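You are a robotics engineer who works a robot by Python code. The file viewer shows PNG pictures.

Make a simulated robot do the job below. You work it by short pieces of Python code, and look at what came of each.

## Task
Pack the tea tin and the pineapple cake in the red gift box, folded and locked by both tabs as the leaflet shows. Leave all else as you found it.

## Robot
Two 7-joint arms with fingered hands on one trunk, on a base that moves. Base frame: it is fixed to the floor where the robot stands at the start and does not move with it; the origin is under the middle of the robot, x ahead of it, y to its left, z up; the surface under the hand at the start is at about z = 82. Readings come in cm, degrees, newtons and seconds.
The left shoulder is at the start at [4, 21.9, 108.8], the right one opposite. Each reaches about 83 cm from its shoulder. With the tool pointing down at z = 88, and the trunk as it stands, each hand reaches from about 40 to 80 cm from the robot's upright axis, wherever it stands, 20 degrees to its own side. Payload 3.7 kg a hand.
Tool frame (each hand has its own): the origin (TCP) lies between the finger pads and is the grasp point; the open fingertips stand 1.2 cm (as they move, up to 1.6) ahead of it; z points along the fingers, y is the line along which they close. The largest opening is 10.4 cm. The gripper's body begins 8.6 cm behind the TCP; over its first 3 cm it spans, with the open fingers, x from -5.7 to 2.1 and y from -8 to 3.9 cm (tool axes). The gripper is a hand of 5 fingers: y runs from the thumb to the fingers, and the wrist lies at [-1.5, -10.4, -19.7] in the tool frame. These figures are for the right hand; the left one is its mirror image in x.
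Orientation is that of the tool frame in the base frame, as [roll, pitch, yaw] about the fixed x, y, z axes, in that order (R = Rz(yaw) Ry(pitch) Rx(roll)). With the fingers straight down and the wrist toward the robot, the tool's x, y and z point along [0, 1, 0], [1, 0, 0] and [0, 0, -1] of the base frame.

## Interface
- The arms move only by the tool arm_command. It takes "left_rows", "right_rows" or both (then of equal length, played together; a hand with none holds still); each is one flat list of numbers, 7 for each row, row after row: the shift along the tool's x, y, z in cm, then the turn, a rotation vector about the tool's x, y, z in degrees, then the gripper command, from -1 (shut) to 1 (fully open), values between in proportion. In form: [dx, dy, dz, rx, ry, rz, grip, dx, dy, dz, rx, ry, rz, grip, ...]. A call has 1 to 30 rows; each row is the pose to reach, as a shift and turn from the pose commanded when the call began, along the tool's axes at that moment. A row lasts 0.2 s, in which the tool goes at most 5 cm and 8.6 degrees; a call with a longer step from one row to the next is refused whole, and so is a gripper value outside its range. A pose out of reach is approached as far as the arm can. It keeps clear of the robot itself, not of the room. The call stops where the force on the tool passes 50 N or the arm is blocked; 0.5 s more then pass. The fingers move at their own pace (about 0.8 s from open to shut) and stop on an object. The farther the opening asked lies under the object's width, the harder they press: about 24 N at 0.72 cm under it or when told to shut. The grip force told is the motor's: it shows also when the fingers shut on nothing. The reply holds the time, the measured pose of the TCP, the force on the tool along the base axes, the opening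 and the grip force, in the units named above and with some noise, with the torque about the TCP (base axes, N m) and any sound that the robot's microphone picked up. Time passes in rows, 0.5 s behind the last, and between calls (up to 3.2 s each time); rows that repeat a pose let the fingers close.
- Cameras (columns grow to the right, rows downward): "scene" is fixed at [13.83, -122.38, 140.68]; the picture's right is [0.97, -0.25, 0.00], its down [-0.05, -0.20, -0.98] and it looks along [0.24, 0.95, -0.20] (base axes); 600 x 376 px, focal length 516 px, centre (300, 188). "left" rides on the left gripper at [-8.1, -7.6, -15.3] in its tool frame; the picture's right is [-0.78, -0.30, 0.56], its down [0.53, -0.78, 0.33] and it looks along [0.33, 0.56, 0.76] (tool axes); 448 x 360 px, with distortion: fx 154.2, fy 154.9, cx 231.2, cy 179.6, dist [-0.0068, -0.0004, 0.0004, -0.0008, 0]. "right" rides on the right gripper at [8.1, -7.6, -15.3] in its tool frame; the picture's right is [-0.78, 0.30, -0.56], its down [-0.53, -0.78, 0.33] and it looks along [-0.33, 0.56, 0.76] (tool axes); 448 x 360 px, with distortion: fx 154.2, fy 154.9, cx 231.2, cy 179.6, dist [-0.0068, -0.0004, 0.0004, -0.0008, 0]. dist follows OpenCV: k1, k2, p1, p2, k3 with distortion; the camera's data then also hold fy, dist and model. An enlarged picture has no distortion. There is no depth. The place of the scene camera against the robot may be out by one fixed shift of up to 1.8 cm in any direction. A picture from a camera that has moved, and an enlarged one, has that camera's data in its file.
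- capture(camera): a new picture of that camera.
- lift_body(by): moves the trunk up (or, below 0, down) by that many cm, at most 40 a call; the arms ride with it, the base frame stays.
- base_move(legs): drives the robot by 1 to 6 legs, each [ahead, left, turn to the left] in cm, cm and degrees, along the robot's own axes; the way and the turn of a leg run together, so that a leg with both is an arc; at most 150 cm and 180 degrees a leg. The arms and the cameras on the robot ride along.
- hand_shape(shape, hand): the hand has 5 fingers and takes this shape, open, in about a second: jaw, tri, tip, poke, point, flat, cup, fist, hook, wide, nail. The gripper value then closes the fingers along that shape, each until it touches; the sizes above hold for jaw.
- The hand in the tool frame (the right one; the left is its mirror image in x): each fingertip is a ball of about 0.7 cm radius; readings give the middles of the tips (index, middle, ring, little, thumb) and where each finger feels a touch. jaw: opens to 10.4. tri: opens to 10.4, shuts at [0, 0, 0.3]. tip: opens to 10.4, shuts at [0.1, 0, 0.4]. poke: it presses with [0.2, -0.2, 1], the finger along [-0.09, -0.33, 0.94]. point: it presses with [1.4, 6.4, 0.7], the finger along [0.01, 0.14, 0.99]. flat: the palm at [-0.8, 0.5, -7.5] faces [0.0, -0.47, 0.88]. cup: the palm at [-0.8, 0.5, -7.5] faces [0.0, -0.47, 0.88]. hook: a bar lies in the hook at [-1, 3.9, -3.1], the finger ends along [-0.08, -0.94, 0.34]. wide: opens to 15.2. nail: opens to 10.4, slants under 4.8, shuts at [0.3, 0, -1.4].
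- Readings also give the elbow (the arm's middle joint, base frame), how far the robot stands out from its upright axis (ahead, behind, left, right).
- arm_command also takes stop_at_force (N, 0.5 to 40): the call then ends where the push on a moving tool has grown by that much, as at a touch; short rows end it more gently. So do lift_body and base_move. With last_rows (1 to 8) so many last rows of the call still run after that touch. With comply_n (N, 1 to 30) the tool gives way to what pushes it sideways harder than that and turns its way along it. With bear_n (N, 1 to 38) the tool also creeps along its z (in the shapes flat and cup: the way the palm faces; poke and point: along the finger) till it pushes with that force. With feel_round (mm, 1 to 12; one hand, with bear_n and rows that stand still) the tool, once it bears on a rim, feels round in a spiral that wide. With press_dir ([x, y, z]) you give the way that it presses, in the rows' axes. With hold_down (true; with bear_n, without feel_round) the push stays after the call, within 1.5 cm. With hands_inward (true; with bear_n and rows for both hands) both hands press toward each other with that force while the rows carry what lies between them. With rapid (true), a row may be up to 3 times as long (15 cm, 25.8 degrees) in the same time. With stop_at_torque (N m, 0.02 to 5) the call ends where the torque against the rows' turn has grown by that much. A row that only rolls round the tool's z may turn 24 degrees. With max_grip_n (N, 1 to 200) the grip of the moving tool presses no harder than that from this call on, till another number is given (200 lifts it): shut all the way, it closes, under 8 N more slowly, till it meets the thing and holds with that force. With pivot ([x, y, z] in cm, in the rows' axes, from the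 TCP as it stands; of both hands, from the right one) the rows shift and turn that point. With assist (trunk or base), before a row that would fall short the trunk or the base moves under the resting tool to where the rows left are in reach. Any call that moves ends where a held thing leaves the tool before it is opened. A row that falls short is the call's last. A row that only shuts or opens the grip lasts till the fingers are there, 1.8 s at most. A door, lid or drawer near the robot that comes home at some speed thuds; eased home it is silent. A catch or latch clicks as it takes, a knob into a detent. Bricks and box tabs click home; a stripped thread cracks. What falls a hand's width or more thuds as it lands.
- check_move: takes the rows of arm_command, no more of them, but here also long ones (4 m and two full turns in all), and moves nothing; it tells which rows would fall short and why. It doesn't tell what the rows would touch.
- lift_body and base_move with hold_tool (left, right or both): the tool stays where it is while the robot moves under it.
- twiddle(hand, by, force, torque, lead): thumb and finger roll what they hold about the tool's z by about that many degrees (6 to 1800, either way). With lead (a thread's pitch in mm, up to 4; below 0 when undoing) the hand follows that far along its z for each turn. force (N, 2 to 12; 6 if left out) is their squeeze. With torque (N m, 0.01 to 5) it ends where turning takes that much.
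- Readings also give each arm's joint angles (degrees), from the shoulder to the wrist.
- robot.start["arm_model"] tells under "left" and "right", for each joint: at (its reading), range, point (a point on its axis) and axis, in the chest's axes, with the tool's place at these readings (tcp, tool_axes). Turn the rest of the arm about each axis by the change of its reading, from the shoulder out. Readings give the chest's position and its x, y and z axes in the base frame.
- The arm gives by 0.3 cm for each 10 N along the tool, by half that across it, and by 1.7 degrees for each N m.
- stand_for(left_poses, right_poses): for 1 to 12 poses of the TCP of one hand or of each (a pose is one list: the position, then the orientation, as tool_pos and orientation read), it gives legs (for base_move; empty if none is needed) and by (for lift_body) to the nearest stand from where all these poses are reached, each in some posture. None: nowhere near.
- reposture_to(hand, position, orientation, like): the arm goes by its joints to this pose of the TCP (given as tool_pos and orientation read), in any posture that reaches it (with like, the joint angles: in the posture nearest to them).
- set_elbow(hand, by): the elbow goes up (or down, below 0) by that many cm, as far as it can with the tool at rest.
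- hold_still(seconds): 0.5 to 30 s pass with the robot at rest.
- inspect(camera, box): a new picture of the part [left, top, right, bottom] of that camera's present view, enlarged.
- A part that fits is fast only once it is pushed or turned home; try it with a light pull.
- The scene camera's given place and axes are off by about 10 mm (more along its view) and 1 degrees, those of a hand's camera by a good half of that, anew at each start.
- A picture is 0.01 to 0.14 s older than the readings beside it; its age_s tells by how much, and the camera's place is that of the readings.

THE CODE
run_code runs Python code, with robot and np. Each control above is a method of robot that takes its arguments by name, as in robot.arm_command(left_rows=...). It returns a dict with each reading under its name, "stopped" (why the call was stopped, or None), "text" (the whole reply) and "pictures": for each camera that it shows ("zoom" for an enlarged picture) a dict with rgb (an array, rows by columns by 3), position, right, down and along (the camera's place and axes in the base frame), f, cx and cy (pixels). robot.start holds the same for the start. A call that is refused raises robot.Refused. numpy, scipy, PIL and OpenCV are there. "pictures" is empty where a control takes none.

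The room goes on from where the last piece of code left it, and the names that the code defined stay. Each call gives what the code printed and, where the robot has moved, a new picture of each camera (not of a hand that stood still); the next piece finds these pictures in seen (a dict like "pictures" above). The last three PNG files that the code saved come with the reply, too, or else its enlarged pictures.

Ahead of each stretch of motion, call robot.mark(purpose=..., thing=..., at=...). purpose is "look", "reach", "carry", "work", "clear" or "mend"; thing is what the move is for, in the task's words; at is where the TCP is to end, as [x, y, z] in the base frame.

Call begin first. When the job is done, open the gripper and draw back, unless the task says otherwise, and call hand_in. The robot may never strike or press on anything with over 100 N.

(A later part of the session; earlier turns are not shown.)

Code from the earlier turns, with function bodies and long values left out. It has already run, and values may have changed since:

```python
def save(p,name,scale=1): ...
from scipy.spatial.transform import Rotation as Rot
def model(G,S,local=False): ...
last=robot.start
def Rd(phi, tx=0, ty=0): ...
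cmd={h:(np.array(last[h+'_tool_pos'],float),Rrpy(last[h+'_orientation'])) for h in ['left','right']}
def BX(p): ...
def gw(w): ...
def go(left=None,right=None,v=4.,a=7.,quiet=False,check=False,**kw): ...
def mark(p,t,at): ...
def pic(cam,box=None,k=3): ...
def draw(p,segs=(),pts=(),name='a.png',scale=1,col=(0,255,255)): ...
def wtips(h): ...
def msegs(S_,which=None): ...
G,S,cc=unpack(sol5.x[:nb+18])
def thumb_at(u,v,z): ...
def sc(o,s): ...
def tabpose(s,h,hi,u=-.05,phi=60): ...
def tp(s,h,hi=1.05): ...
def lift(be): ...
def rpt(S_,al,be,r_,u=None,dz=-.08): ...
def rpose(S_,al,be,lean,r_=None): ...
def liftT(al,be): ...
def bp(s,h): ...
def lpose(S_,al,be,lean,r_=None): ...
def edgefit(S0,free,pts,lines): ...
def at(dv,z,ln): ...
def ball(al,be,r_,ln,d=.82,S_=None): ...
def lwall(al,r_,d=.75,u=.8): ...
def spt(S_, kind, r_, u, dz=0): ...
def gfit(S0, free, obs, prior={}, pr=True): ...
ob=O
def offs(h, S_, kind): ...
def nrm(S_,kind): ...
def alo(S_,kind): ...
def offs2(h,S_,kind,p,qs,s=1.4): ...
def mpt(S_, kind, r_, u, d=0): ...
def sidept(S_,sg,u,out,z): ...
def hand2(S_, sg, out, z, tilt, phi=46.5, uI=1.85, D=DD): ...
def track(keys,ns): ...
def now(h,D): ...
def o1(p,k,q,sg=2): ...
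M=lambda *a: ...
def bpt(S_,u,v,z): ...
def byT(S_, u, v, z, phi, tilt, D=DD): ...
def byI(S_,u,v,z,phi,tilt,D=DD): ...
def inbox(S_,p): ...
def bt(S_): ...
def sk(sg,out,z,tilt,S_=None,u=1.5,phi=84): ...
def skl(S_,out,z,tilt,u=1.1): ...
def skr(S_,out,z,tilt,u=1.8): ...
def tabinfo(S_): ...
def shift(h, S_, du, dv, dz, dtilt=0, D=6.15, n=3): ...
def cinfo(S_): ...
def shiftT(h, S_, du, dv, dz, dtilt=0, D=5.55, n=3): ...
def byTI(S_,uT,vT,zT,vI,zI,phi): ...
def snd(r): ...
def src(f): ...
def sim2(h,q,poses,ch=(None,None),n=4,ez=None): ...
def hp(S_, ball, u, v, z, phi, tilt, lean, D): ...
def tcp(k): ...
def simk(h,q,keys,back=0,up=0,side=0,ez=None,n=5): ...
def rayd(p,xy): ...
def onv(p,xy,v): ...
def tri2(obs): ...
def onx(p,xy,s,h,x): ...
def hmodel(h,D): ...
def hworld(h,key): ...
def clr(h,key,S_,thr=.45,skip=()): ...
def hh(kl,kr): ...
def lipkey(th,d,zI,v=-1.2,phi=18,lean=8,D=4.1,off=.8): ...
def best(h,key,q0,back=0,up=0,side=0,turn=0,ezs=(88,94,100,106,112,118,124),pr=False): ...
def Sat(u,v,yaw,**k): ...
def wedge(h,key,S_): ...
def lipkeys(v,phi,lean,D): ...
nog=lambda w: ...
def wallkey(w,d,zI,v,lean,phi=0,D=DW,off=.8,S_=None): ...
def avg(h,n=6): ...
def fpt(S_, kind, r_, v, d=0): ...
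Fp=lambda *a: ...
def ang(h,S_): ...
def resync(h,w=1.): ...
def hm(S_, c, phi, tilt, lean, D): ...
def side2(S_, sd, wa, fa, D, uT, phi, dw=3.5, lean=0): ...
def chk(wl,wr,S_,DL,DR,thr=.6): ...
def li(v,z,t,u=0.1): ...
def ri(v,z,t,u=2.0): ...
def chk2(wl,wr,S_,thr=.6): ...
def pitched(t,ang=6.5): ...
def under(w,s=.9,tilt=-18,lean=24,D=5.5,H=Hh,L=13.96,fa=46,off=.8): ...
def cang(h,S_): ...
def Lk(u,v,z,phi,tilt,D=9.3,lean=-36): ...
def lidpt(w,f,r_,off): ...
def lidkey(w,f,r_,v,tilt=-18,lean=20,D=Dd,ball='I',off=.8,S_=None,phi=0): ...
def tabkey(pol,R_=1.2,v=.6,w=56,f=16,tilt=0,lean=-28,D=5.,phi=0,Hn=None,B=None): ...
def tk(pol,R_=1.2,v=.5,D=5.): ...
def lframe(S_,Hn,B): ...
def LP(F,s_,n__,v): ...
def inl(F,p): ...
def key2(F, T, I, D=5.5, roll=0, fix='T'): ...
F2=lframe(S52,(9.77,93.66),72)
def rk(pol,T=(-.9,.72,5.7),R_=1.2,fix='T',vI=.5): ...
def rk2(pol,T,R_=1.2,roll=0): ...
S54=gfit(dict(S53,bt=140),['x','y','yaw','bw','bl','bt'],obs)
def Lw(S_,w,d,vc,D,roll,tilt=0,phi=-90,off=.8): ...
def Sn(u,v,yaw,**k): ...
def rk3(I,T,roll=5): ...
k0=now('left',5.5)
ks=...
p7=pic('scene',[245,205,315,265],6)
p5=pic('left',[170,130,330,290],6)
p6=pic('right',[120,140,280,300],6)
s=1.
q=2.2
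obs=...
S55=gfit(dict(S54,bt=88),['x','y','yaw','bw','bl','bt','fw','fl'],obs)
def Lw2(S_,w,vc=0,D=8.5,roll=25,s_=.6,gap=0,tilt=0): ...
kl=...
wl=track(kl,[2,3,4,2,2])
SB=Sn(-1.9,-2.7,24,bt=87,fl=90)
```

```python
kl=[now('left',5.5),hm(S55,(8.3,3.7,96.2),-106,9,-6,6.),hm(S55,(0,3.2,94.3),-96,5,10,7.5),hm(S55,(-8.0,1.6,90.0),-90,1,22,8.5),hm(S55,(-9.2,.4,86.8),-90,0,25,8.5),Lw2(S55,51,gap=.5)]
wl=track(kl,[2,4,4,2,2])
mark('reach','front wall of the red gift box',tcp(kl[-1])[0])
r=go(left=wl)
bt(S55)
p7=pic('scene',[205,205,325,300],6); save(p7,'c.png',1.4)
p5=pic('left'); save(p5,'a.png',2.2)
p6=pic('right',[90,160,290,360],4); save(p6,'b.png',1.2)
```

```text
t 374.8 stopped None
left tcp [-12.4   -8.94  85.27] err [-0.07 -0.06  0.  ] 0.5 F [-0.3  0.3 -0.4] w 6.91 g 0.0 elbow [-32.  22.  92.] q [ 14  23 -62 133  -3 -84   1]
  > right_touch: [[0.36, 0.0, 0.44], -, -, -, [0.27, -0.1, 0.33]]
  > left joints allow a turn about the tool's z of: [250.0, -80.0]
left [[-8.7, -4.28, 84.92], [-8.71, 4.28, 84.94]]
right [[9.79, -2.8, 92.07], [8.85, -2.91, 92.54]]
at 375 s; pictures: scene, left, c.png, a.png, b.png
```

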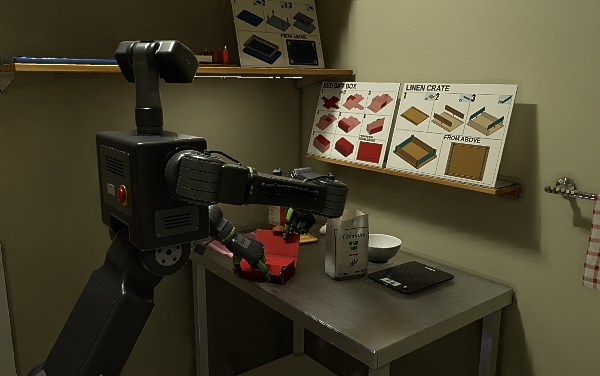

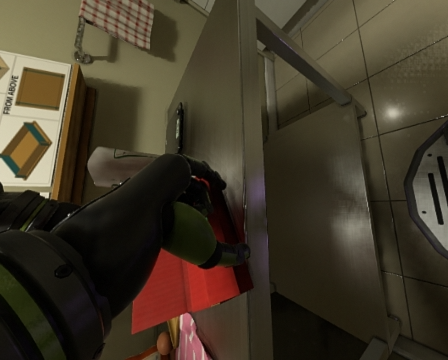

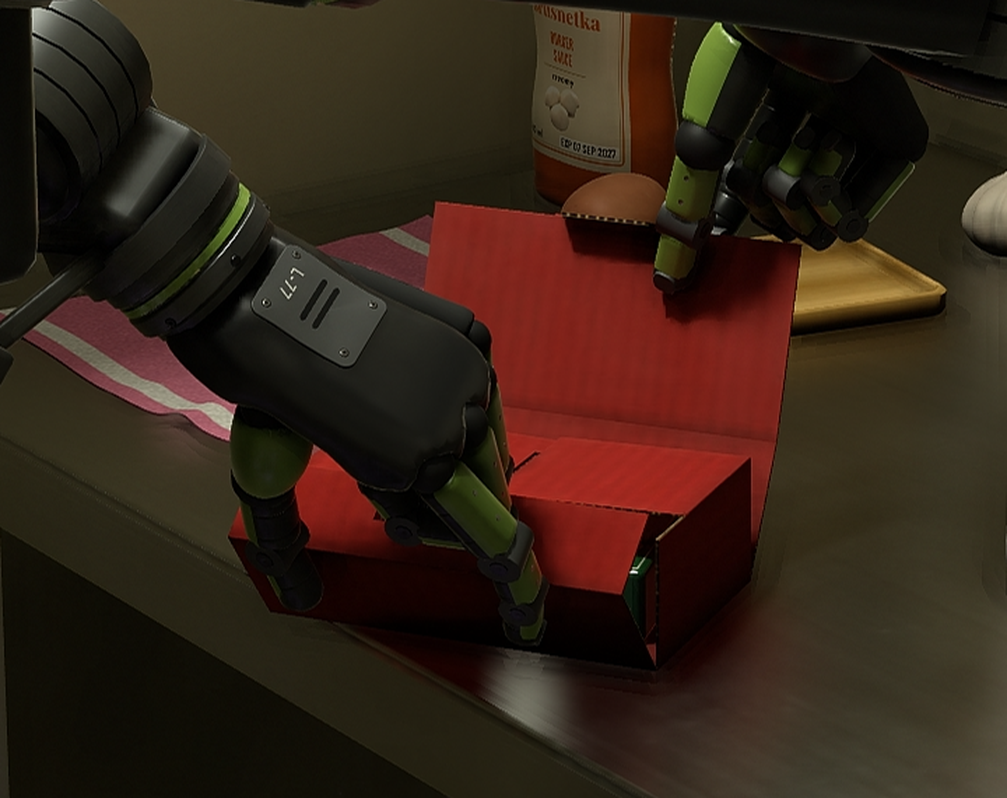

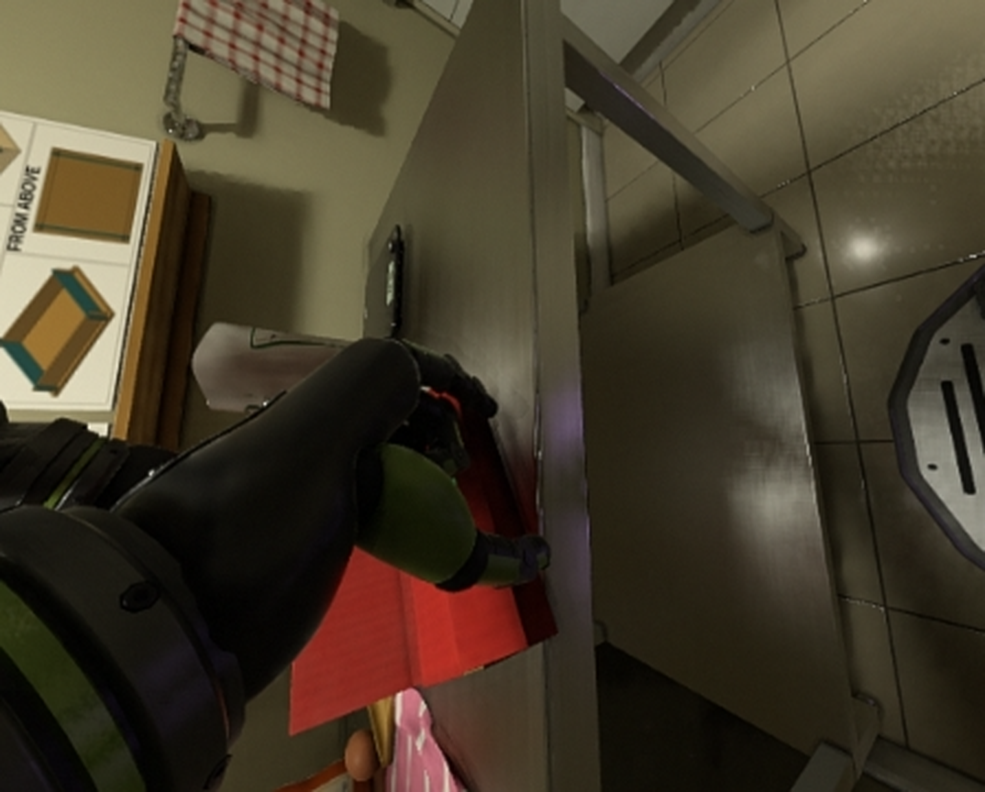

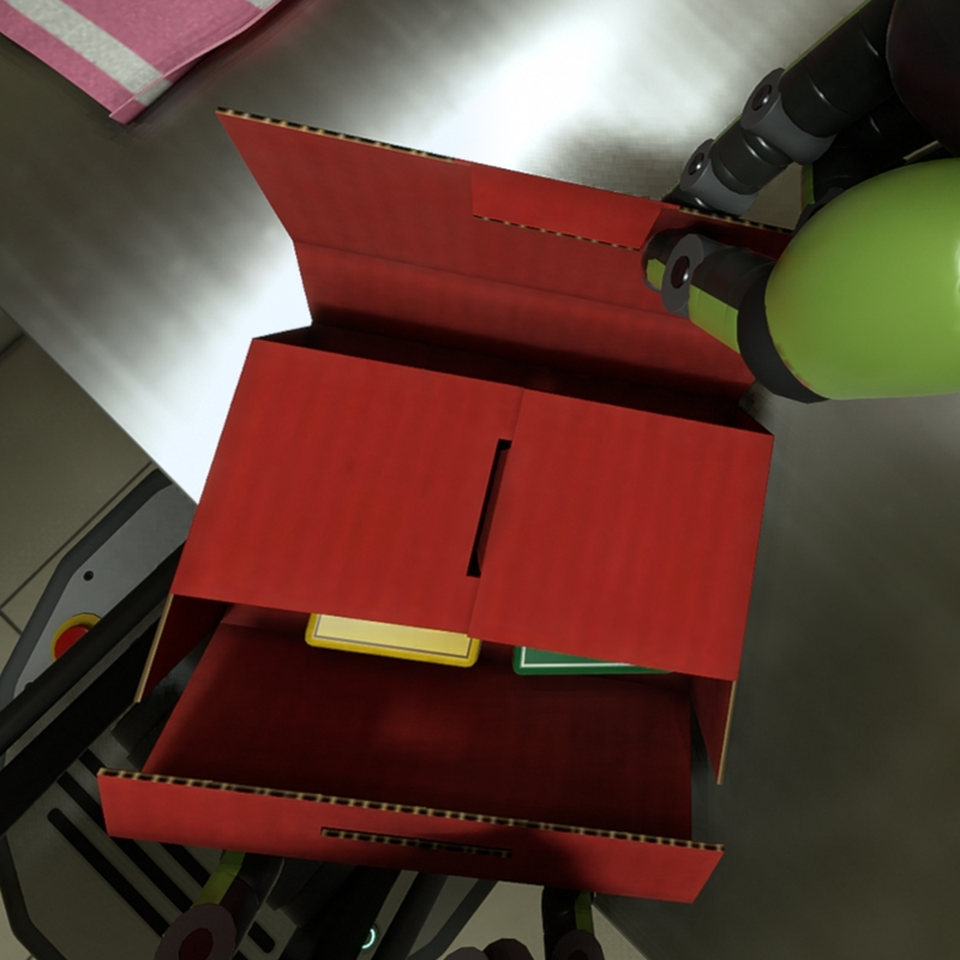

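```python
cA=BX([S55['x'],S55['y'],82.2]); yA=S55['yaw']-23.48
def Sl(l,**k): return Sn(cA[0]+(-1.9-cA[0])*l,cA[1]+(-2.7-cA[1])*l,yA+(24-yA)*l,bt=87,fl=90,**k)
phiW=cang('right',S55)[0]+yA
def Rk(S_,w,f,r_,v,tilt,lean=20,D=5.9,ball='I',off=.8): return lidkey(w,f,r_,v,tilt=tilt,lean=lean,D=D,ball=ball,off=off,S_=S_,phi=phiW-(S_['yaw']-23.48))
st=[(0,61,58,14,5.9,-2.8,-18,25),(.3,66,67,15,6.0,-2.6,-18,26),(.65,69,78,17,6.0,-2.3,-19,28),(1,72,90,22,6.0,-2.,-21,30),(1,76,90,40,6.0,-1.8,-26,32)]
KL=[now('left',8.5)]; KR=[now('right',1.56)]
for l,fw,w,f,r_,v,ti,ro in st:
    Sx=Sl(l,fw=fw,bw=w,bl=f); KL.append(Lw2(Sx,fw,roll=ro)); KR.append(Rk(Sx,w,f,r_,v,ti,lean=19))
    print(clr('left',KL[-1],Sx,.8),'|',clr('right',KR[-1],Sx,1.5),'|',hh(KL[-1],KR[-1]))
ns=[3,2,2,2,3]
wl=nog(track(KL,ns)); wr=track(KR,ns)
# right: the hand shifts as the fingers open, so the index stays on the lid
p0,p1=cmd['right'][0],wr[2][0]
wr[0]=(p0+(p1-p0)*.55,wr[0][1],gw(1.5),1); wr[1]=(p0+(p1-p0)*.9,wr[1][1],gw(4.5),1)
go(left=wl,right=wr,check=True)
simk('right',np.array(last['right_joint angles']),KR)
```

```text
FW:thb0=-0.02 FW:idx0=0.04 Lip:thb0=-0.02 Lip:idx0=0.04 | Lid:idx0=0.02 Lid:mid1=0.38 Lid:rng1=0.39 BT:idx0=0.82 | lit1-thb0 8.7
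FW:thb0=0.00 FW:idx0=0.05 Lip:thb0=0.00 Lip:idx0=0.06 | Lid:idx0=0.01 Lid:rng1=0.68 Lid:mid1=0.71 BT:idx0=0.77 | lit1-thb0 6.9
FW:thb0=0.05 FW:idx0=0.06 Lip:thb0=0.07 Lip:idx0=0.10 | Lid:idx0=-0.00 Lid:mid1=1.05 Lid:rng1=1.09 BT:idx0=0.81 | lit2-thb0 4.8
FW:idx0=0.05 FW:thb0=0.05 Lip:thb0=0.11 Lip:idx0=0.14 | Lid:idx0=-0.02 BT:idx0=0.85 | lit2-thb0 2.2
FW:idx0=0.05 FW:thb0=0.06 Lip:thb0=0.15 Lip:idx0=0.20 | Lid:idx0=-0.04 BT:idx0=0.83 | lit2-thb0 0.6
12 rows every row is in reach
left fingertips at the last pose, as now bent (base frame): [[41.0, 21.1, 86.2], [36.3, 22.8, 91.0], [36.7, 23.6, 92.6], [37.1, 24.1, 93.7], [34.7, 26.8, 86.2]]
right fingertips at the last pose, as now bent (base frame): [[42.6, 27.2, 93.9], [46.2, 26.2, 99.1], [47.3, 24.8, 99.2], [48.1, 23.8, 99.5], [42.1, 26.4, 94.4]]
0 [  76.   12.  -86.   80. -107.   63. -124.] err 0.0 elbow [-10. -38. 114.] wrist [  4. -11. 113.]
1 [  77.   15.  -86.   87. -109.   65. -119.] err 0.0 elbow [-10. -39. 114.] wrist [  1. -11. 114.]
2 [  78.   16.  -86.   89. -108.   66. -118.] err 0.0 elbow [-10. -39. 115.] wrist [  1. -12. 115.]
3 [  78.   17.  -86.   92. -107.   68. -116.] err 0.0 elbow [-10. -40. 115.] wrist [ -0. -12. 115.]
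4 [  78.   19.  -86.   95. -106.   69. -115.] err 0.0 elbow [-10. -41. 115.] wrist [ -1. -13. 115.]
5 [  78.   18.  -86.   95. -103.   72. -115.] err 0.0 elbow [-10. -41. 115.] wrist [ -1. -13. 115.]
at 375 s; pictures: scene
```

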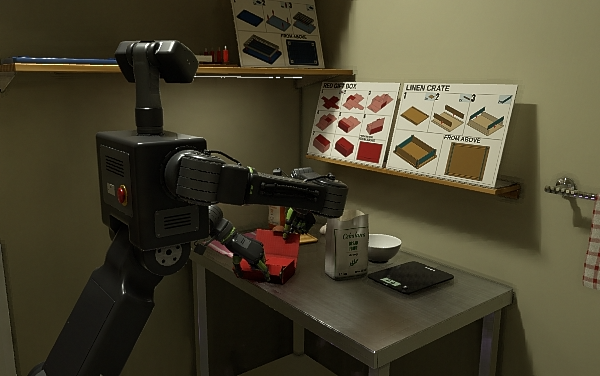

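```python
DR=4.4
st=[(0,61,58,14,5.9,-2.8,-18,26),(.3,66,67,15,6.0,-2.6,-18,29),(.65,69,78,17,6.0,-2.3,-20,33),(1,72,90,22,6.0,-2.,-23,37),(1,75,90,40,5.8,-1.8,-29,39)]
KL=[now('left',8.5)]; KR=[now('right',1.56)]
for l,fw,w,f,r_,v,ti,ro in st:
    Sx=Sl(l,fw=fw,bw=w,bl=f); KL.append(Lw2(Sx,fw,roll=ro)); KR.append(Rk(Sx,w,f,r_,v,ti,lean=19,D=DR))
    print(clr('left',KL[-1],Sx,.8),'|',clr('right',KR[-1],Sx,1.5),'|',hh(KL[-1],KR[-1]))
ns=[3,2,2,2,3]
wl=nog(track(KL,ns)); wr=track(KR,ns)
p0,p1=cmd['right'][0],wr[2][0]
wr[0]=(p0+(p1-p0)*.55,wr[0][1],-1,1); wr[1]=(p0+(p1-p0)*.9,wr[1][1],gw(DR-1.4),1)
mark('work','back wall and front wall of the red gift box',tcp(KR[-1])[0])
r=go(left=wl,right=wr)
SB=Sl(1,fw=75,bw=90,bl=40); bt(SB); snd(r)
p7=pic('scene',[215,200,325,295],6); save(p7,'c.png',1.5)
p6=pic('right',[110,140,310,340],4); save(p6,'b.png',1.2)
```

```text
FW:thb0=-0.02 FW:idx0=0.04 Lip:thb0=-0.02 Lip:idx0=0.04 | Lid:idx0=0.02 Lid:rng2=0.44 Lid:mid1=0.46 Lid:lit2=1.24 BT:idx0=0.88 | lit1-thb0 10.0
FW:thb0=0.04 FW:idx0=0.06 Lip:thb0=0.04 Lip:idx0=0.08 | Lid:idx0=0.01 Lid:mid1=0.76 Lid:rng1=0.81 Lid:lit1=1.34 BT:idx0=0.82 flour:palm1=1.47 | lit1-thb0 8.5
FW:idx0=0.05 FW:thb0=0.05 Lip:thb0=0.11 Lip:idx0=0.14 | Lid:idx0=-0.01 Lid:mid1=1.12 Lid:rng1=1.25 BT:idx0=0.84 BT:thb0=1.25 | lit1-thb0 6.6
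FW:idx0=0.05 FW:thb0=0.06 Lip:thb0=0.16 Lip:idx0=0.20 | Lid:idx0=-0.02 BT:idx0=0.85 BT:thb0=1.22 | lit1-thb0 4.1
FW:idx0=0.04 FW:thb0=0.06 Lip:thb0=0.19 Lip:idx0=0.22 | Lid:idx0=-0.04 BT:idx0=1.00 | lit1-thb0 2.6
t 377.7 stopped None
left tcp [-8.17 -5.57 86.37] err [-0.19 -0.16 -0.13] 0.2 F [-0.5 -1.5 -0.4] w 6.92 g 0.0 elbow [-31.  26.  95.] q [ 17  31 -62 133  -6 -74  -6]
right tcp [-1.46 -4.33 93.83] err [0.09 0.2  0.01] 0.4 F [0.6 0.2 0.4] w 3.05 g 0.1 elbow [-10. -39. 115.] q [  78   16  -86   89 -100   73 -118]
  > left_touch: [[0.53, 4.61, 0.92], -, -, -, [0.52, -4.71, 1.15]]
  > right_touch: [[-0.59, 2.38, 1.08], -, -, -, -]
  > left joints allow a turn about the tool's z of: [230.0, -100.0]
  > right joints allow a turn about the tool's z of: [100.0, -40.0]
left [[-6.7, -4.35, 86.06], [-6.68, 4.23, 86.07]]
right [[1.53, -1.66, 92.31], [-2.4, -1.48, 94.64]]
SOUND {} []
at 378 s; pictures: scene, right, left, c.png, b.png
```

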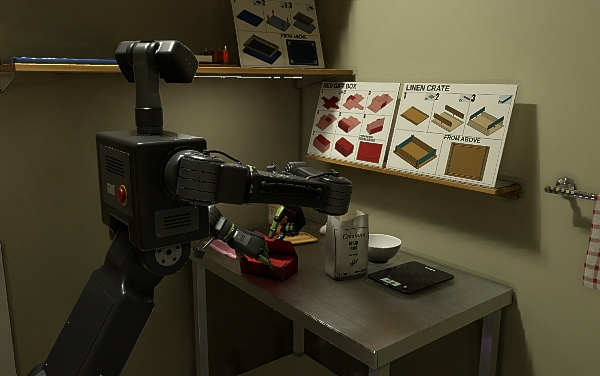

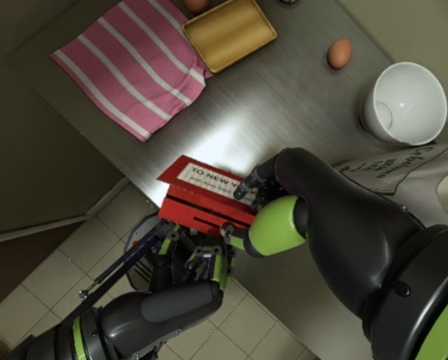

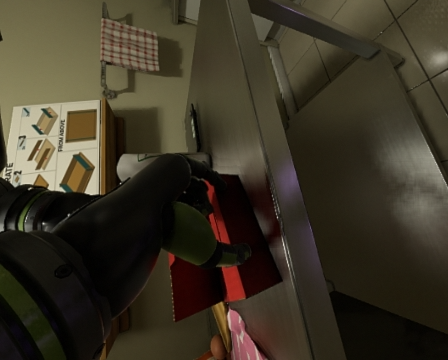

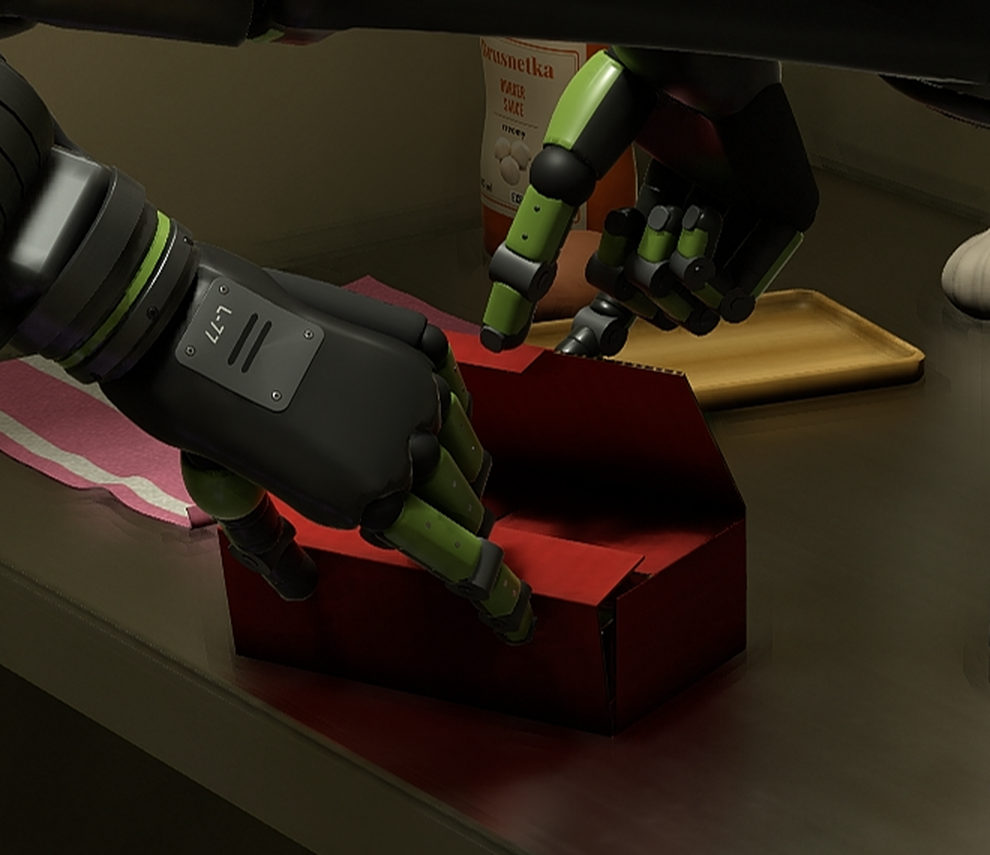

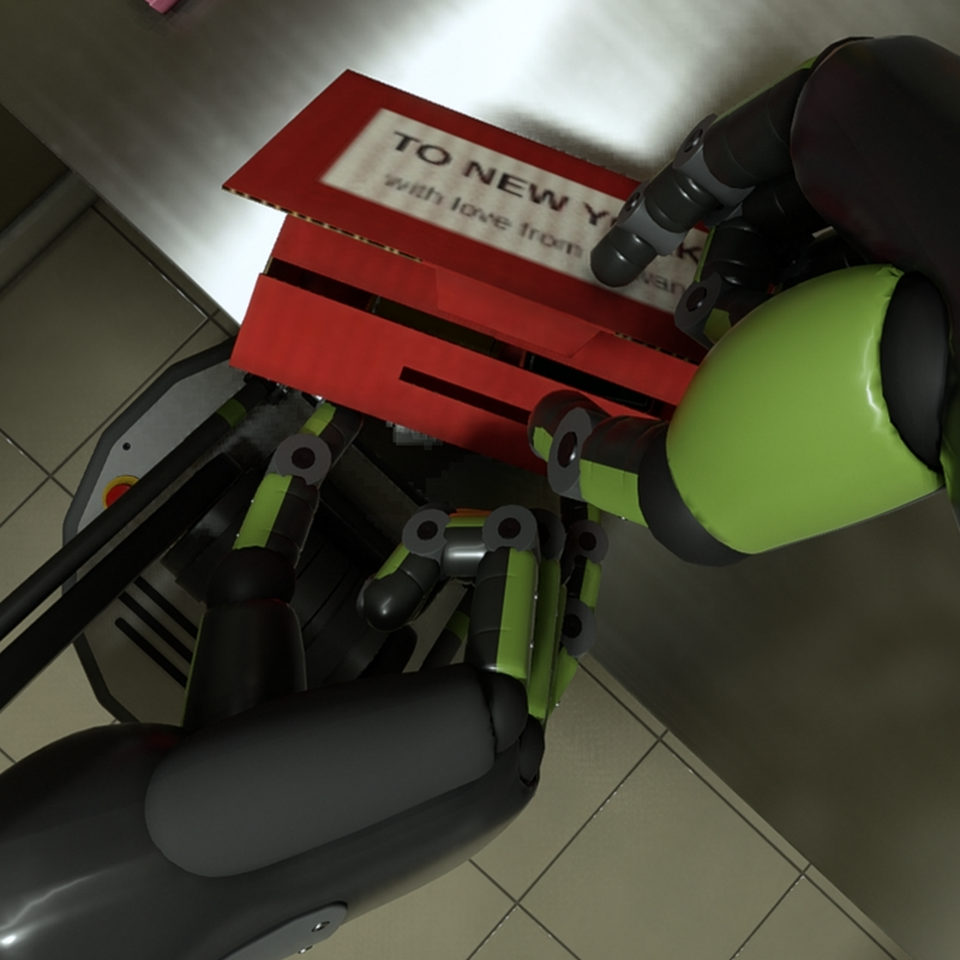

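```python
s=1.2; q=1.5
obs=[ob(p6,'BWL',(348,69),s),ob(p6,'LidL',(222,187),s),ob(p6,'FWL',(230,364),s),ob(p6,'LipL',(260,273),s),ob(p6,'BTtL',(438,308),s),ob(p6,'BTtR',(571,357),s),ob(p6,'BTbL',(436,267),s),ob(p6,'BTbR',(606,331),s),ob(p6,'FS0L',(399,379),s),ob(p6,'FS1L',(403,366),s),
 ob(p7,'LidR',(684,374),q),ob(p7,'BWR',(746,505),q),ob(p7,'FBR',(746,650),q),ob(p7,'FFR',(612,735),q),ob(p7,'FFL',(236,655),q),ob(p7,'FWR',(597,605),q),ob(p7,'LipR',(645,556),q),ob(p7,'RWF',(616,599),q),ob(p7,'BTtR',(521,373),q),ob(p7,'BTbR',(546,349),q),ob(p7,'FWL',(219,527),q)]
S56=gfit(SB,['x','y','yaw','bw','bl','bt','fw','fl'],obs)
bt(S56); print(cang('left',S56),cang('right',S56))
for k in ['FFL','FFR','FBL','FBR']: print(k,BX(model(G,S56)[k]).round(2))
draw(p7,msegs(S56),[],'a.png',1.5)
```

```text
x=41.80 y=28.71 yaw=46.81 bw=89.79 bl=36.69 bt=84.38 fw=76.76 fl=89.02 | centre [-2.29 -2.45 82.2 ] turn 23.3 [-0.5, 0.6, 1.2, 0.5, 0.2, -0.9, -0.2, 0.4, 0.2, -0.1, -0.4, -0.1, 0.2, 0.2, -3.0, -1.2, 0.3, -0.4, 0.7, 0.0, 0.0, 0.1, 0.1, -0.4, -0.5, 0.6, 1.2, 1.1, 1.0, -0.9, -0.0, 1.0, -0.3, 0.1, -1.5, 1.2, 0.2, -0.4, 0.1, 0.2, -1.2, 0.3]
left [[-6.39, -4.81, 86.06], [-6.47, 3.77, 86.07]]
right [[1.8, -2.02, 92.31], [-2.12, -1.89, 94.64]]
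[-8.93346774e+01 -1.27222187e-14  3.90000000e+01] [ -2.30416756 -29.          19.        ]
FFL [-9.4   2.76 82.2 ]
FFR [ -3.37 -11.2   82.2 ]
FBL [-1.2  6.3 82.2]
FBR [ 4.82 -7.66 82.2 ]
at 378 s; pictures: a.png
```

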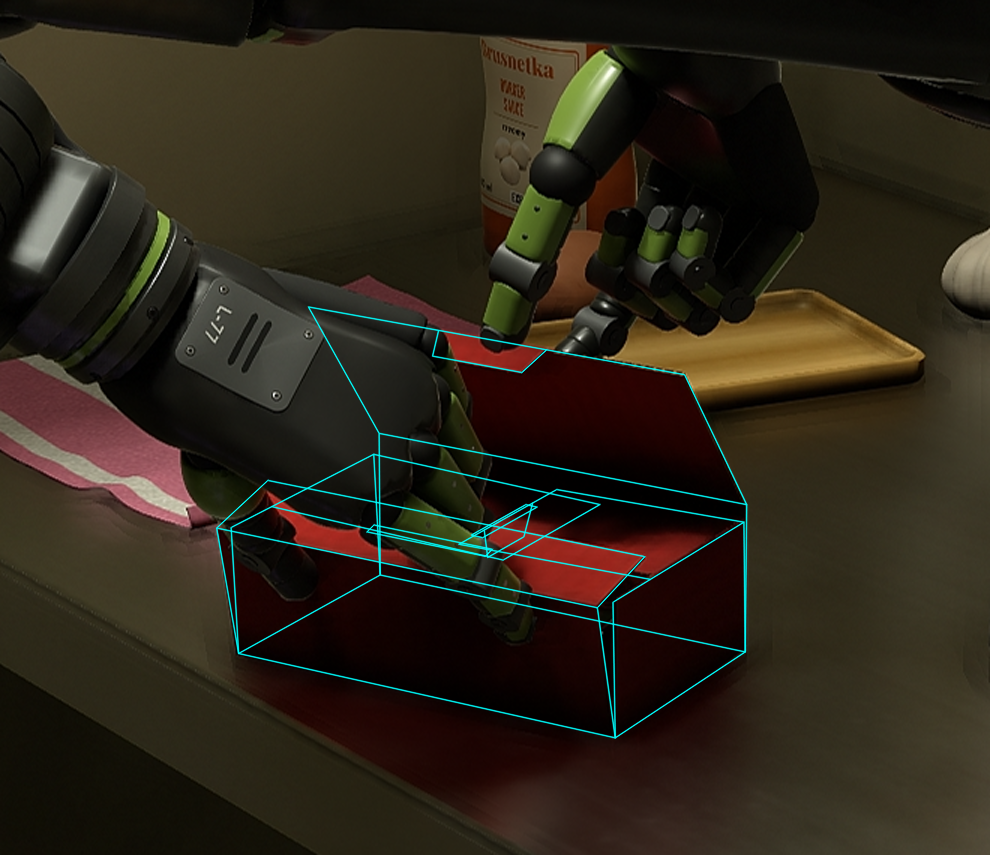

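```python
S49=S56
kR=now('right',DR); print(inbox(S56,kR[0]).round(2)); kLc=now('left',8.5); print(inbox(S56,kLc[0]).round(2))
ph=cang('right',S56)[0]
def RI(f,r_,tilt,v,D=DR,off=.8,ball='I',S_=None): return lidkey(90,f,r_,v,tilt=tilt,lean=19,D=D,ball=ball,off=off,S_=S_ or S56,phi=ph)
def RB(uI,zI,f,v=-1.5,D=5.9,S_=None,off=.8,w=90):
    # index at (uI,zI); thumb on the lid folded by f
    from scipy.optimize import brentq
    Hq=lidpt(w,f,0,0); B=np.radians(w+f); nn=np.array([np.sin(B),-np.cos(B)])
    t=brentq(lambda t:(np.array([uI-D*np.cos(t),zI-D*np.sin(t)])-Hq)@nn-off,-1.2,.3)
    return hp(S_ or S56,'I',uI,v,zI,ph,np.degrees(t),19,D)
KR=[kR,RI(48,5.2,-36,-1.9),RI(56,4.2,-38,-1.8),RI(61,2.7,-33,-1.7),RI(66,5.9,-21,-1.7,ball='T'),RB(5.4,88.25,70),RB(5.6,87.3,72),RB(5.4,86.75,74),RB(5.26,86.7,75)]
fs=[37,48,56,61,66,70,72,74,75]; fws=[77,77,77,77,77,77,77,81,86]
KL=[kLc]+[Lw2(S56,fw,vc=-.45,roll=39,s_=.75) for fw in fws[1:]]
for kl_,kr_,f,fw in zip(KL,KR,fs,fws):
    Sx=dict(S56,bl=f,fw=fw,bw=90); Rb=Rd(S56['yaw']-23.48).T@kr_[1]
    print(f,inbox(S56,kr_[0]).round(2),inbox(S56,kr_[0]-kr_[1][:,1]*kr_[2]).round(2),round(-Rot.from_matrix(Rb).as_euler('ZXY',degrees=True)[1]),clr('right',kr_,Sx,1.),'|',inbox(S56,kl_[0]).round(2),clr('left',kl_,Sx,.8),'|',hh(kl_,kr_))
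```

```text
[ 1.63 -2.17 92.48]
[-6.14 -4.71 86.25]
37 [ 1.63 -2.17 92.48] [-2.22 -2.01 94.62] -29 Lid:idx0=-0.12 | [-6.14 -4.71 86.25] FW:idx0=-0.10 FW:thb0=0.02 Lip:idx0=0.14 Lip:thb0=0.18 | lit1-thb0 2.6
48 [ 1.14 -1.9  91.6 ] [-2.42 -1.76 94.19] -36 Lid:idx0=-0.04 | [-6.27 -4.7  86.17] FW:idx0=0.04 FW:thb0=0.06 Lip:thb0=0.25 Lip:idx0=0.29 | lit1-thb0 2.4
56 [ 1.43 -1.8  90.54] [-2.03 -1.66 93.25] -38 Lid:idx0=-0.04 Lid:thb0=0.85 BT:thb0=0.85 | [-6.27 -4.7  86.17] FW:idx0=0.04 FW:thb0=0.06 Lip:thb0=0.25 Lip:idx0=0.29 | lit1-thb0 2.6
61 [ 2.49 -1.7  89.54] [-1.2  -1.55 91.93] -33 Lid:idx0=-0.04 Lid:thb0=0.34 BT:thb0=0.38 | [-6.27 -4.7  86.17] FW:idx0=0.04 FW:thb0=0.06 Lip:thb0=0.25 Lip:idx0=0.29 | lit1-thb0 3.5
66 [ 3.5  -1.87 89.08] [-0.6  -1.7  90.66] -21 Lid:thb0=0.03 Lid:idx0=0.19 BT:thb0=0.91 | [-6.27 -4.7  86.17] FW:idx0=0.04 FW:thb0=0.06 Lip:thb0=0.25 Lip:idx0=0.29 | lit1-thb0 3.7
70 [ 5.4  -1.5  88.25] [-0.2  -1.27 90.08] -18 RF:idx0=0.92 BW:idx0=0.35 Lid:thb0=0.03 Lid:idx0=0.35 | [-6.27 -4.7  86.17] FW:idx0=0.04 FW:thb0=0.06 Lip:thb0=0.25 Lip:idx0=0.29 | lit1-thb0 4.2
72 [ 5.6 -1.5 87.3] [ 0.23 -1.28 89.74] -24 LF:idx0=0.56 RF:idx0=0.43 BW:idx0=0.33 Lid:thb0=0.03 Lid:idx0=0.36 | [-6.27 -4.7  86.17] FW:idx0=0.04 FW:thb0=0.06 Lip:thb0=0.25 Lip:idx0=0.29 | lit1-thb0 4.9
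74 [ 5.4  -1.5  86.75] [ 0.22 -1.29 89.58] -29 LF:idx0=0.15 RF:idx0=0.13 BW:idx0=0.13 Lid:thb0=0.03 Lid:idx0=0.45 | [-5.98 -4.7  86.28] FW:idx0=0.03 FW:thb0=0.06 Lip:thb0=0.28 Lip:idx0=0.31 | lit1-thb0 4.8
75 [ 5.26 -1.5  86.7 ] [ 0.09 -1.29 89.53] -29 LF:idx0=0.00 RF:idx0=-0.01 BW:idx0=-0.01 Lid:thb0=0.03 Lid:idx0=0.39 | [-5.62 -4.7  86.4 ] FW:idx0=0.03 FW:thb0=0.07 Lip:thb0=0.31 Lip:idx0=0.33 | lit1-thb0 4.4
at 378 s; pictures: none, as the robot has not moved
```

```python
KR[-2]=RB(5.3,86.85,74); KR[-1]=RB(5.14,86.8,75)
KL=[kLc]*7+[Lw2(S56,81,vc=-.45,roll=39,s_=.72,gap=-.15),Lw2(S56,86,vc=-.45,roll=39,s_=.75,gap=-.15)]
ns=[2,2,2,2,3,2,1,2]
wl=nog(track(KL,ns)); wr=track(KR,ns)
mark('work','lid of the red gift box',tcp(KR[-1])[0])
r=go(left=wl,right=wr)
bt(S56); snd(r)
p7=pic('scene',[225,225,310,290],6); save(p7,'c.png',1.9)
p6=pic('right',[120,170,300,340],5); save(p6,'b.png',1.1)
p5=pic('left',[150,160,310,360],4); save(p5,'a.png',1.2)
```

```text
t 382.0 stopped None
left tcp [-7.25 -5.13 86.68] err [ 0.07 -0.02  0.01] 0.2 F [-0.9 -1.  -0.2] w 7.13 g 0.0 elbow [-31.  27.  95.] q [ 18  32 -61 133  -4 -72  -7]
right tcp [ 1.26 -2.58 89.46] err [0.49 0.19 1.  ] 1.4 F [ 2.  -0.2 18.6] w 4.89 g 11.9 elbow [-10. -37. 113.] q [  74   12  -88   79 -103   67 -123]
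  > left_touch: [[0.43, 4.57, 1.01], -, -, -, [0.51, -4.68, 1.03]]
  > right_touch: [[-0.3, 1.97, 0.89], -, -, -, [-0.61, -4.35, 1.11]]
  > left joints allow a turn about the tool's z of: [250.0, -100.0]
  > right joints allow a turn about the tool's z of: [80.0, -30.0]
left [[-5.42, -4.78, 86.37], [-5.41, 3.8, 86.38]]
right [[4.95, -1.4, 88.57], [-0.57, -1.37, 90.99]]
SOUND {} []
at 382 s; pictures: scene, right, left, c.png, b.png, a.png
```

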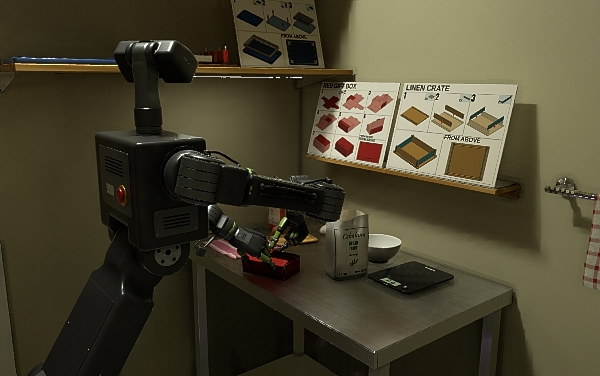

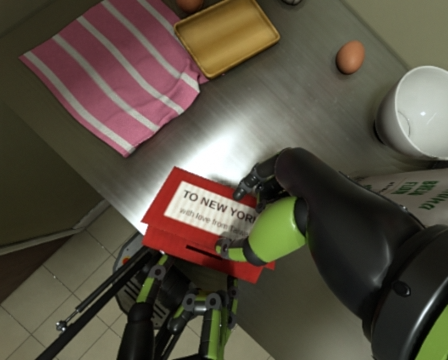

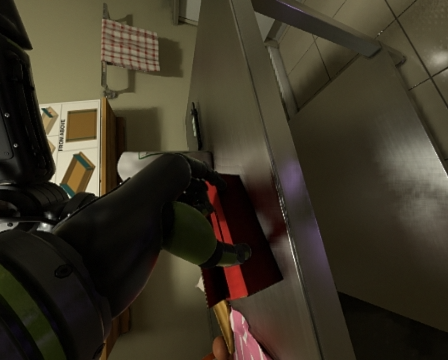

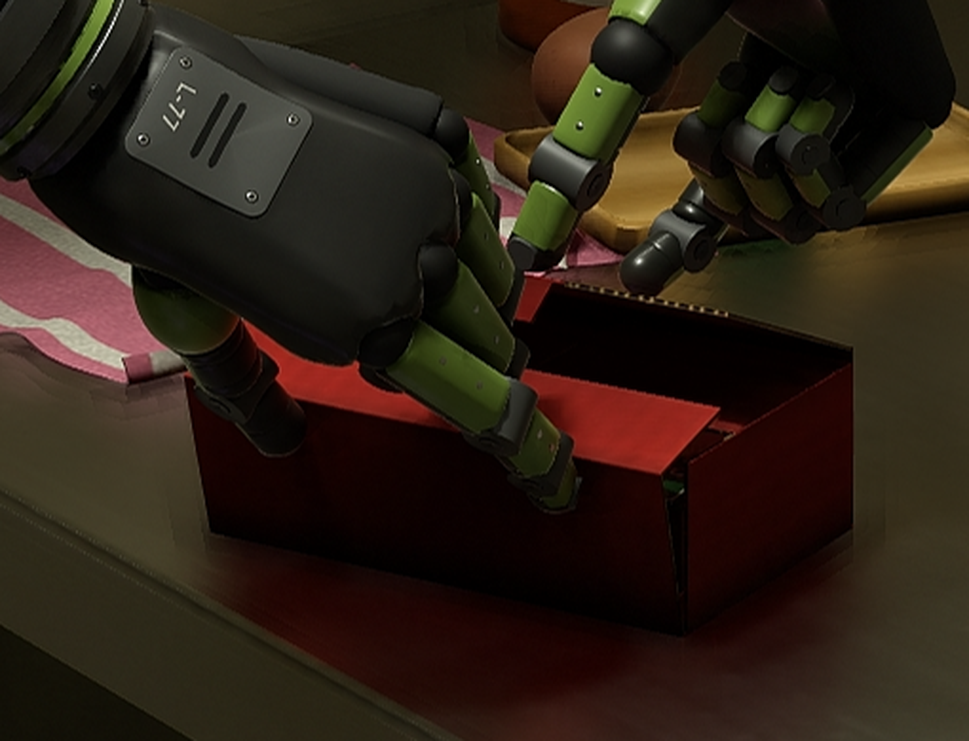

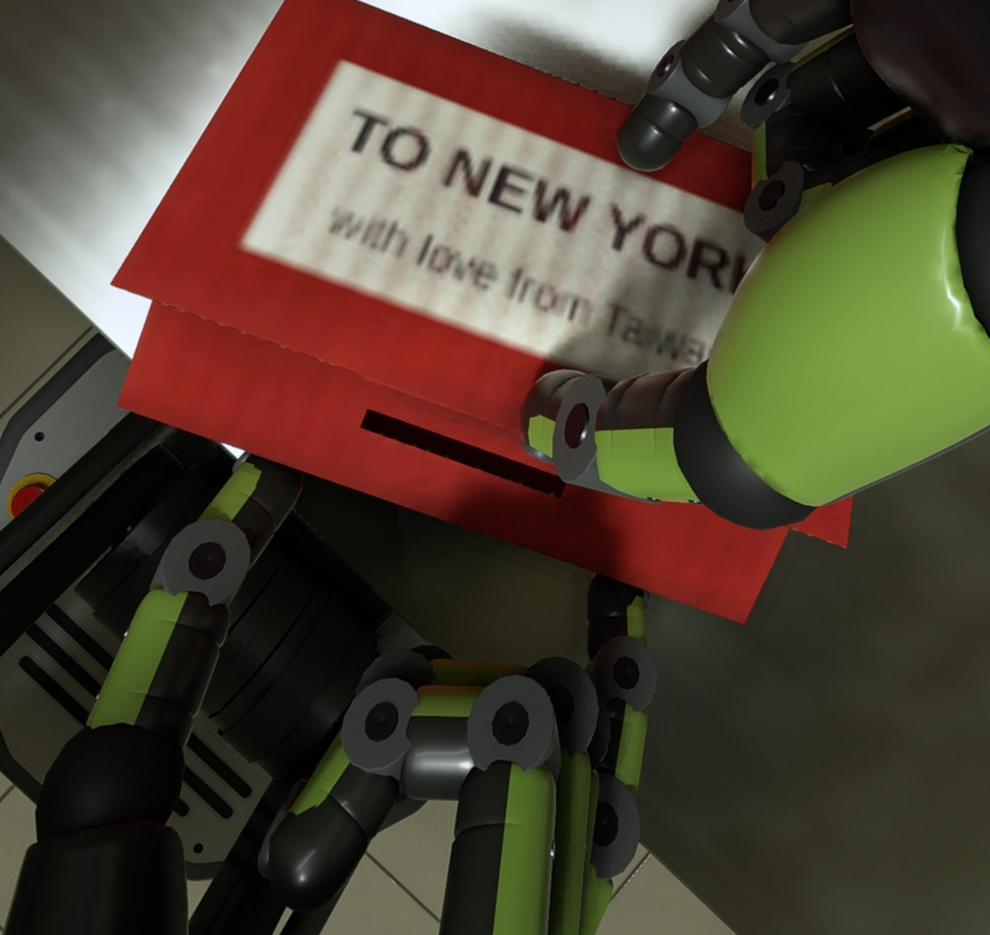

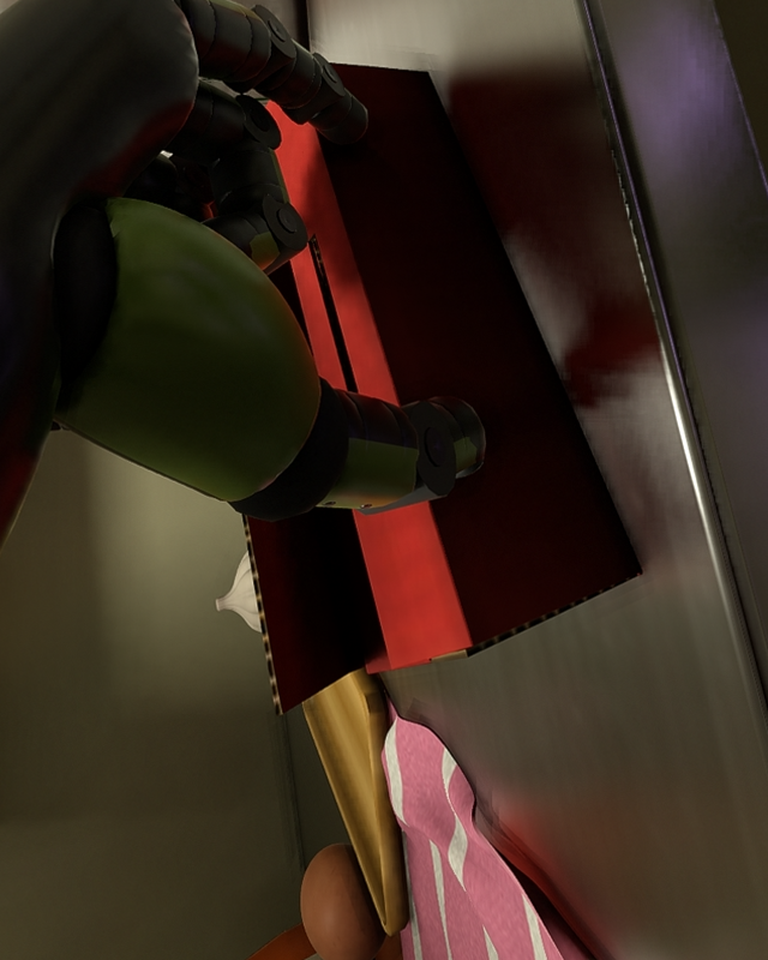

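```python
s=1.1; q=1.9; t=1.2
obs=[ob(p6,'LidL',(111,284),s),ob(p6,'LidR',(847,548),s),ob(p6,'FWL',(117,404),s),ob(p6,'FWR',(744,624),s),ob(p6,'FS0L',(360,426),s),ob(p6,'FS1L',(368,409),s),ob(p6,'FS0R',(559,498),s),
 ob(p7,'LidR',(728,314),q),ob(p7,'BWR',(853,347),q),ob(p7,'FBR',(853,528),q),ob(p7,'FFR',(685,635),q),ob(p7,'FFL',(210,531),q),ob(p7,'FWR',(662,474),q),ob(p7,'LipR',(720,407),q),ob(p7,'RWF',(688,465),q),ob(p7,'BTtR',(531,321),q),ob(p7,'BTbR',(552,279),q),ob(p7,'FWL',(184,376),q),
 ob(p5,'FFL',(641,573),t),ob(p5,'FFR',(429,72),t),ob(p5,'FWL',(472,648),t),ob(p5,'LipL',(387,669),t),ob(p5,'LidL',(279,714),t)]
S57=gfit(dict(S56,bl=68,fw=80),['x','y','yaw','bw','bl','bt','fw','fl'],obs)
bt(S57); print(cang('left',S57),cang('right',S57),ang('right',S57))
print('cmd R',inbox(S57,now('right',5.9)[0]).round(2),'cmd L',inbox(S57,now('left',8.5)[0]).round(2))
print([l for l in last['text'].split('\n') if 'fingertips' in l or 'ft_' in l or 'grip' in l])
draw(p7,msegs(S57),np.array(wtips('right'))[[0,4]],'a.png',1.9)
```

```text
x=42.55 y=29.27 yaw=46.48 bw=89.70 bl=67.08 bt=84.29 fw=75.52 fl=88.30 | centre [-1.38 -2.24 82.2 ] turn 23.0 [-2.4, -0.2, -2.0, -0.3, -1.6, -0.4, -1.4, -1.4, -0.7, 0.2, -1.6, 0.2, -1.2, -1.0, 0.2, 0.5, 0.0, -0.5, -0.7, 1.2, 0.5, 1.4, 0.8, 0.4, -0.1, 1.0, 0.5, 0.8, -1.5, 1.0, 0.0, -0.1, 0.8, 0.8, -0.6, -0.1, -3.6, -3.7, -2.2, -0.1, -3.3, -5.7, -0.7, -3.3, -3.3, -3.6]
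left [[-6.31, -4.65, 86.37], [-6.35, 3.93, 86.38]]
right [[4.04, -1.21, 88.57], [-1.49, -1.22, 90.99]]
[-89.66069163  -0.          39.        ] [ -1.96485918 -27.99581723  19.        ] [ -2.1 -26.6  19.3]
cmd R [ 4.23 -1.31 86.8 ] cmd L [-6.36 -4.57 86.41]
['left_tool_pos: [38.32, 24.28, 86.68]', 'left_orientation: [-179.9, -39.1, 46.6]', 'left_ft_force: [-0.4, -1.3, -0.2]', 'left_ft_torque: [0.0, 0.03, -0.05]', 'left_width: 7.13', 'left_gripper_force: 0.0', 'left_shape: tip', 'left_fingertips: [[-0.03, 4.28, 0.37], [0.81, -0.4, -4.65], [2.44, -0.67, -5.47], [3.58, -0.97, -6.07], [-0.04, -4.3, 0.36]]', 'left_touch: [[0.43, 4.57, 1.01], -, -, -, [0.51, -4.68, 1.03]]', 'left_joint angles: [18.0, 32.1, -61.4, 132.7, -3.9, -72.5, -7.1]', 'left_elbow: [3.8, 44.29, 94.98]', 'right_ft_force: [1.9, 0.6, 18.6]', 'right_ft_torque: [0.31, -0.29, -0.05]', 'right_gripper_force: 11.9', 'right_fingertips: [[0.19, 1.95, 0.08], [-0.79, -0.23, -5.93], [-2.49, -0.53, -6.5], [-3.67, -0.59, -7.03], [-0.12, -4.07, 0.31]]']
at 382 s; pictures: a.png
```

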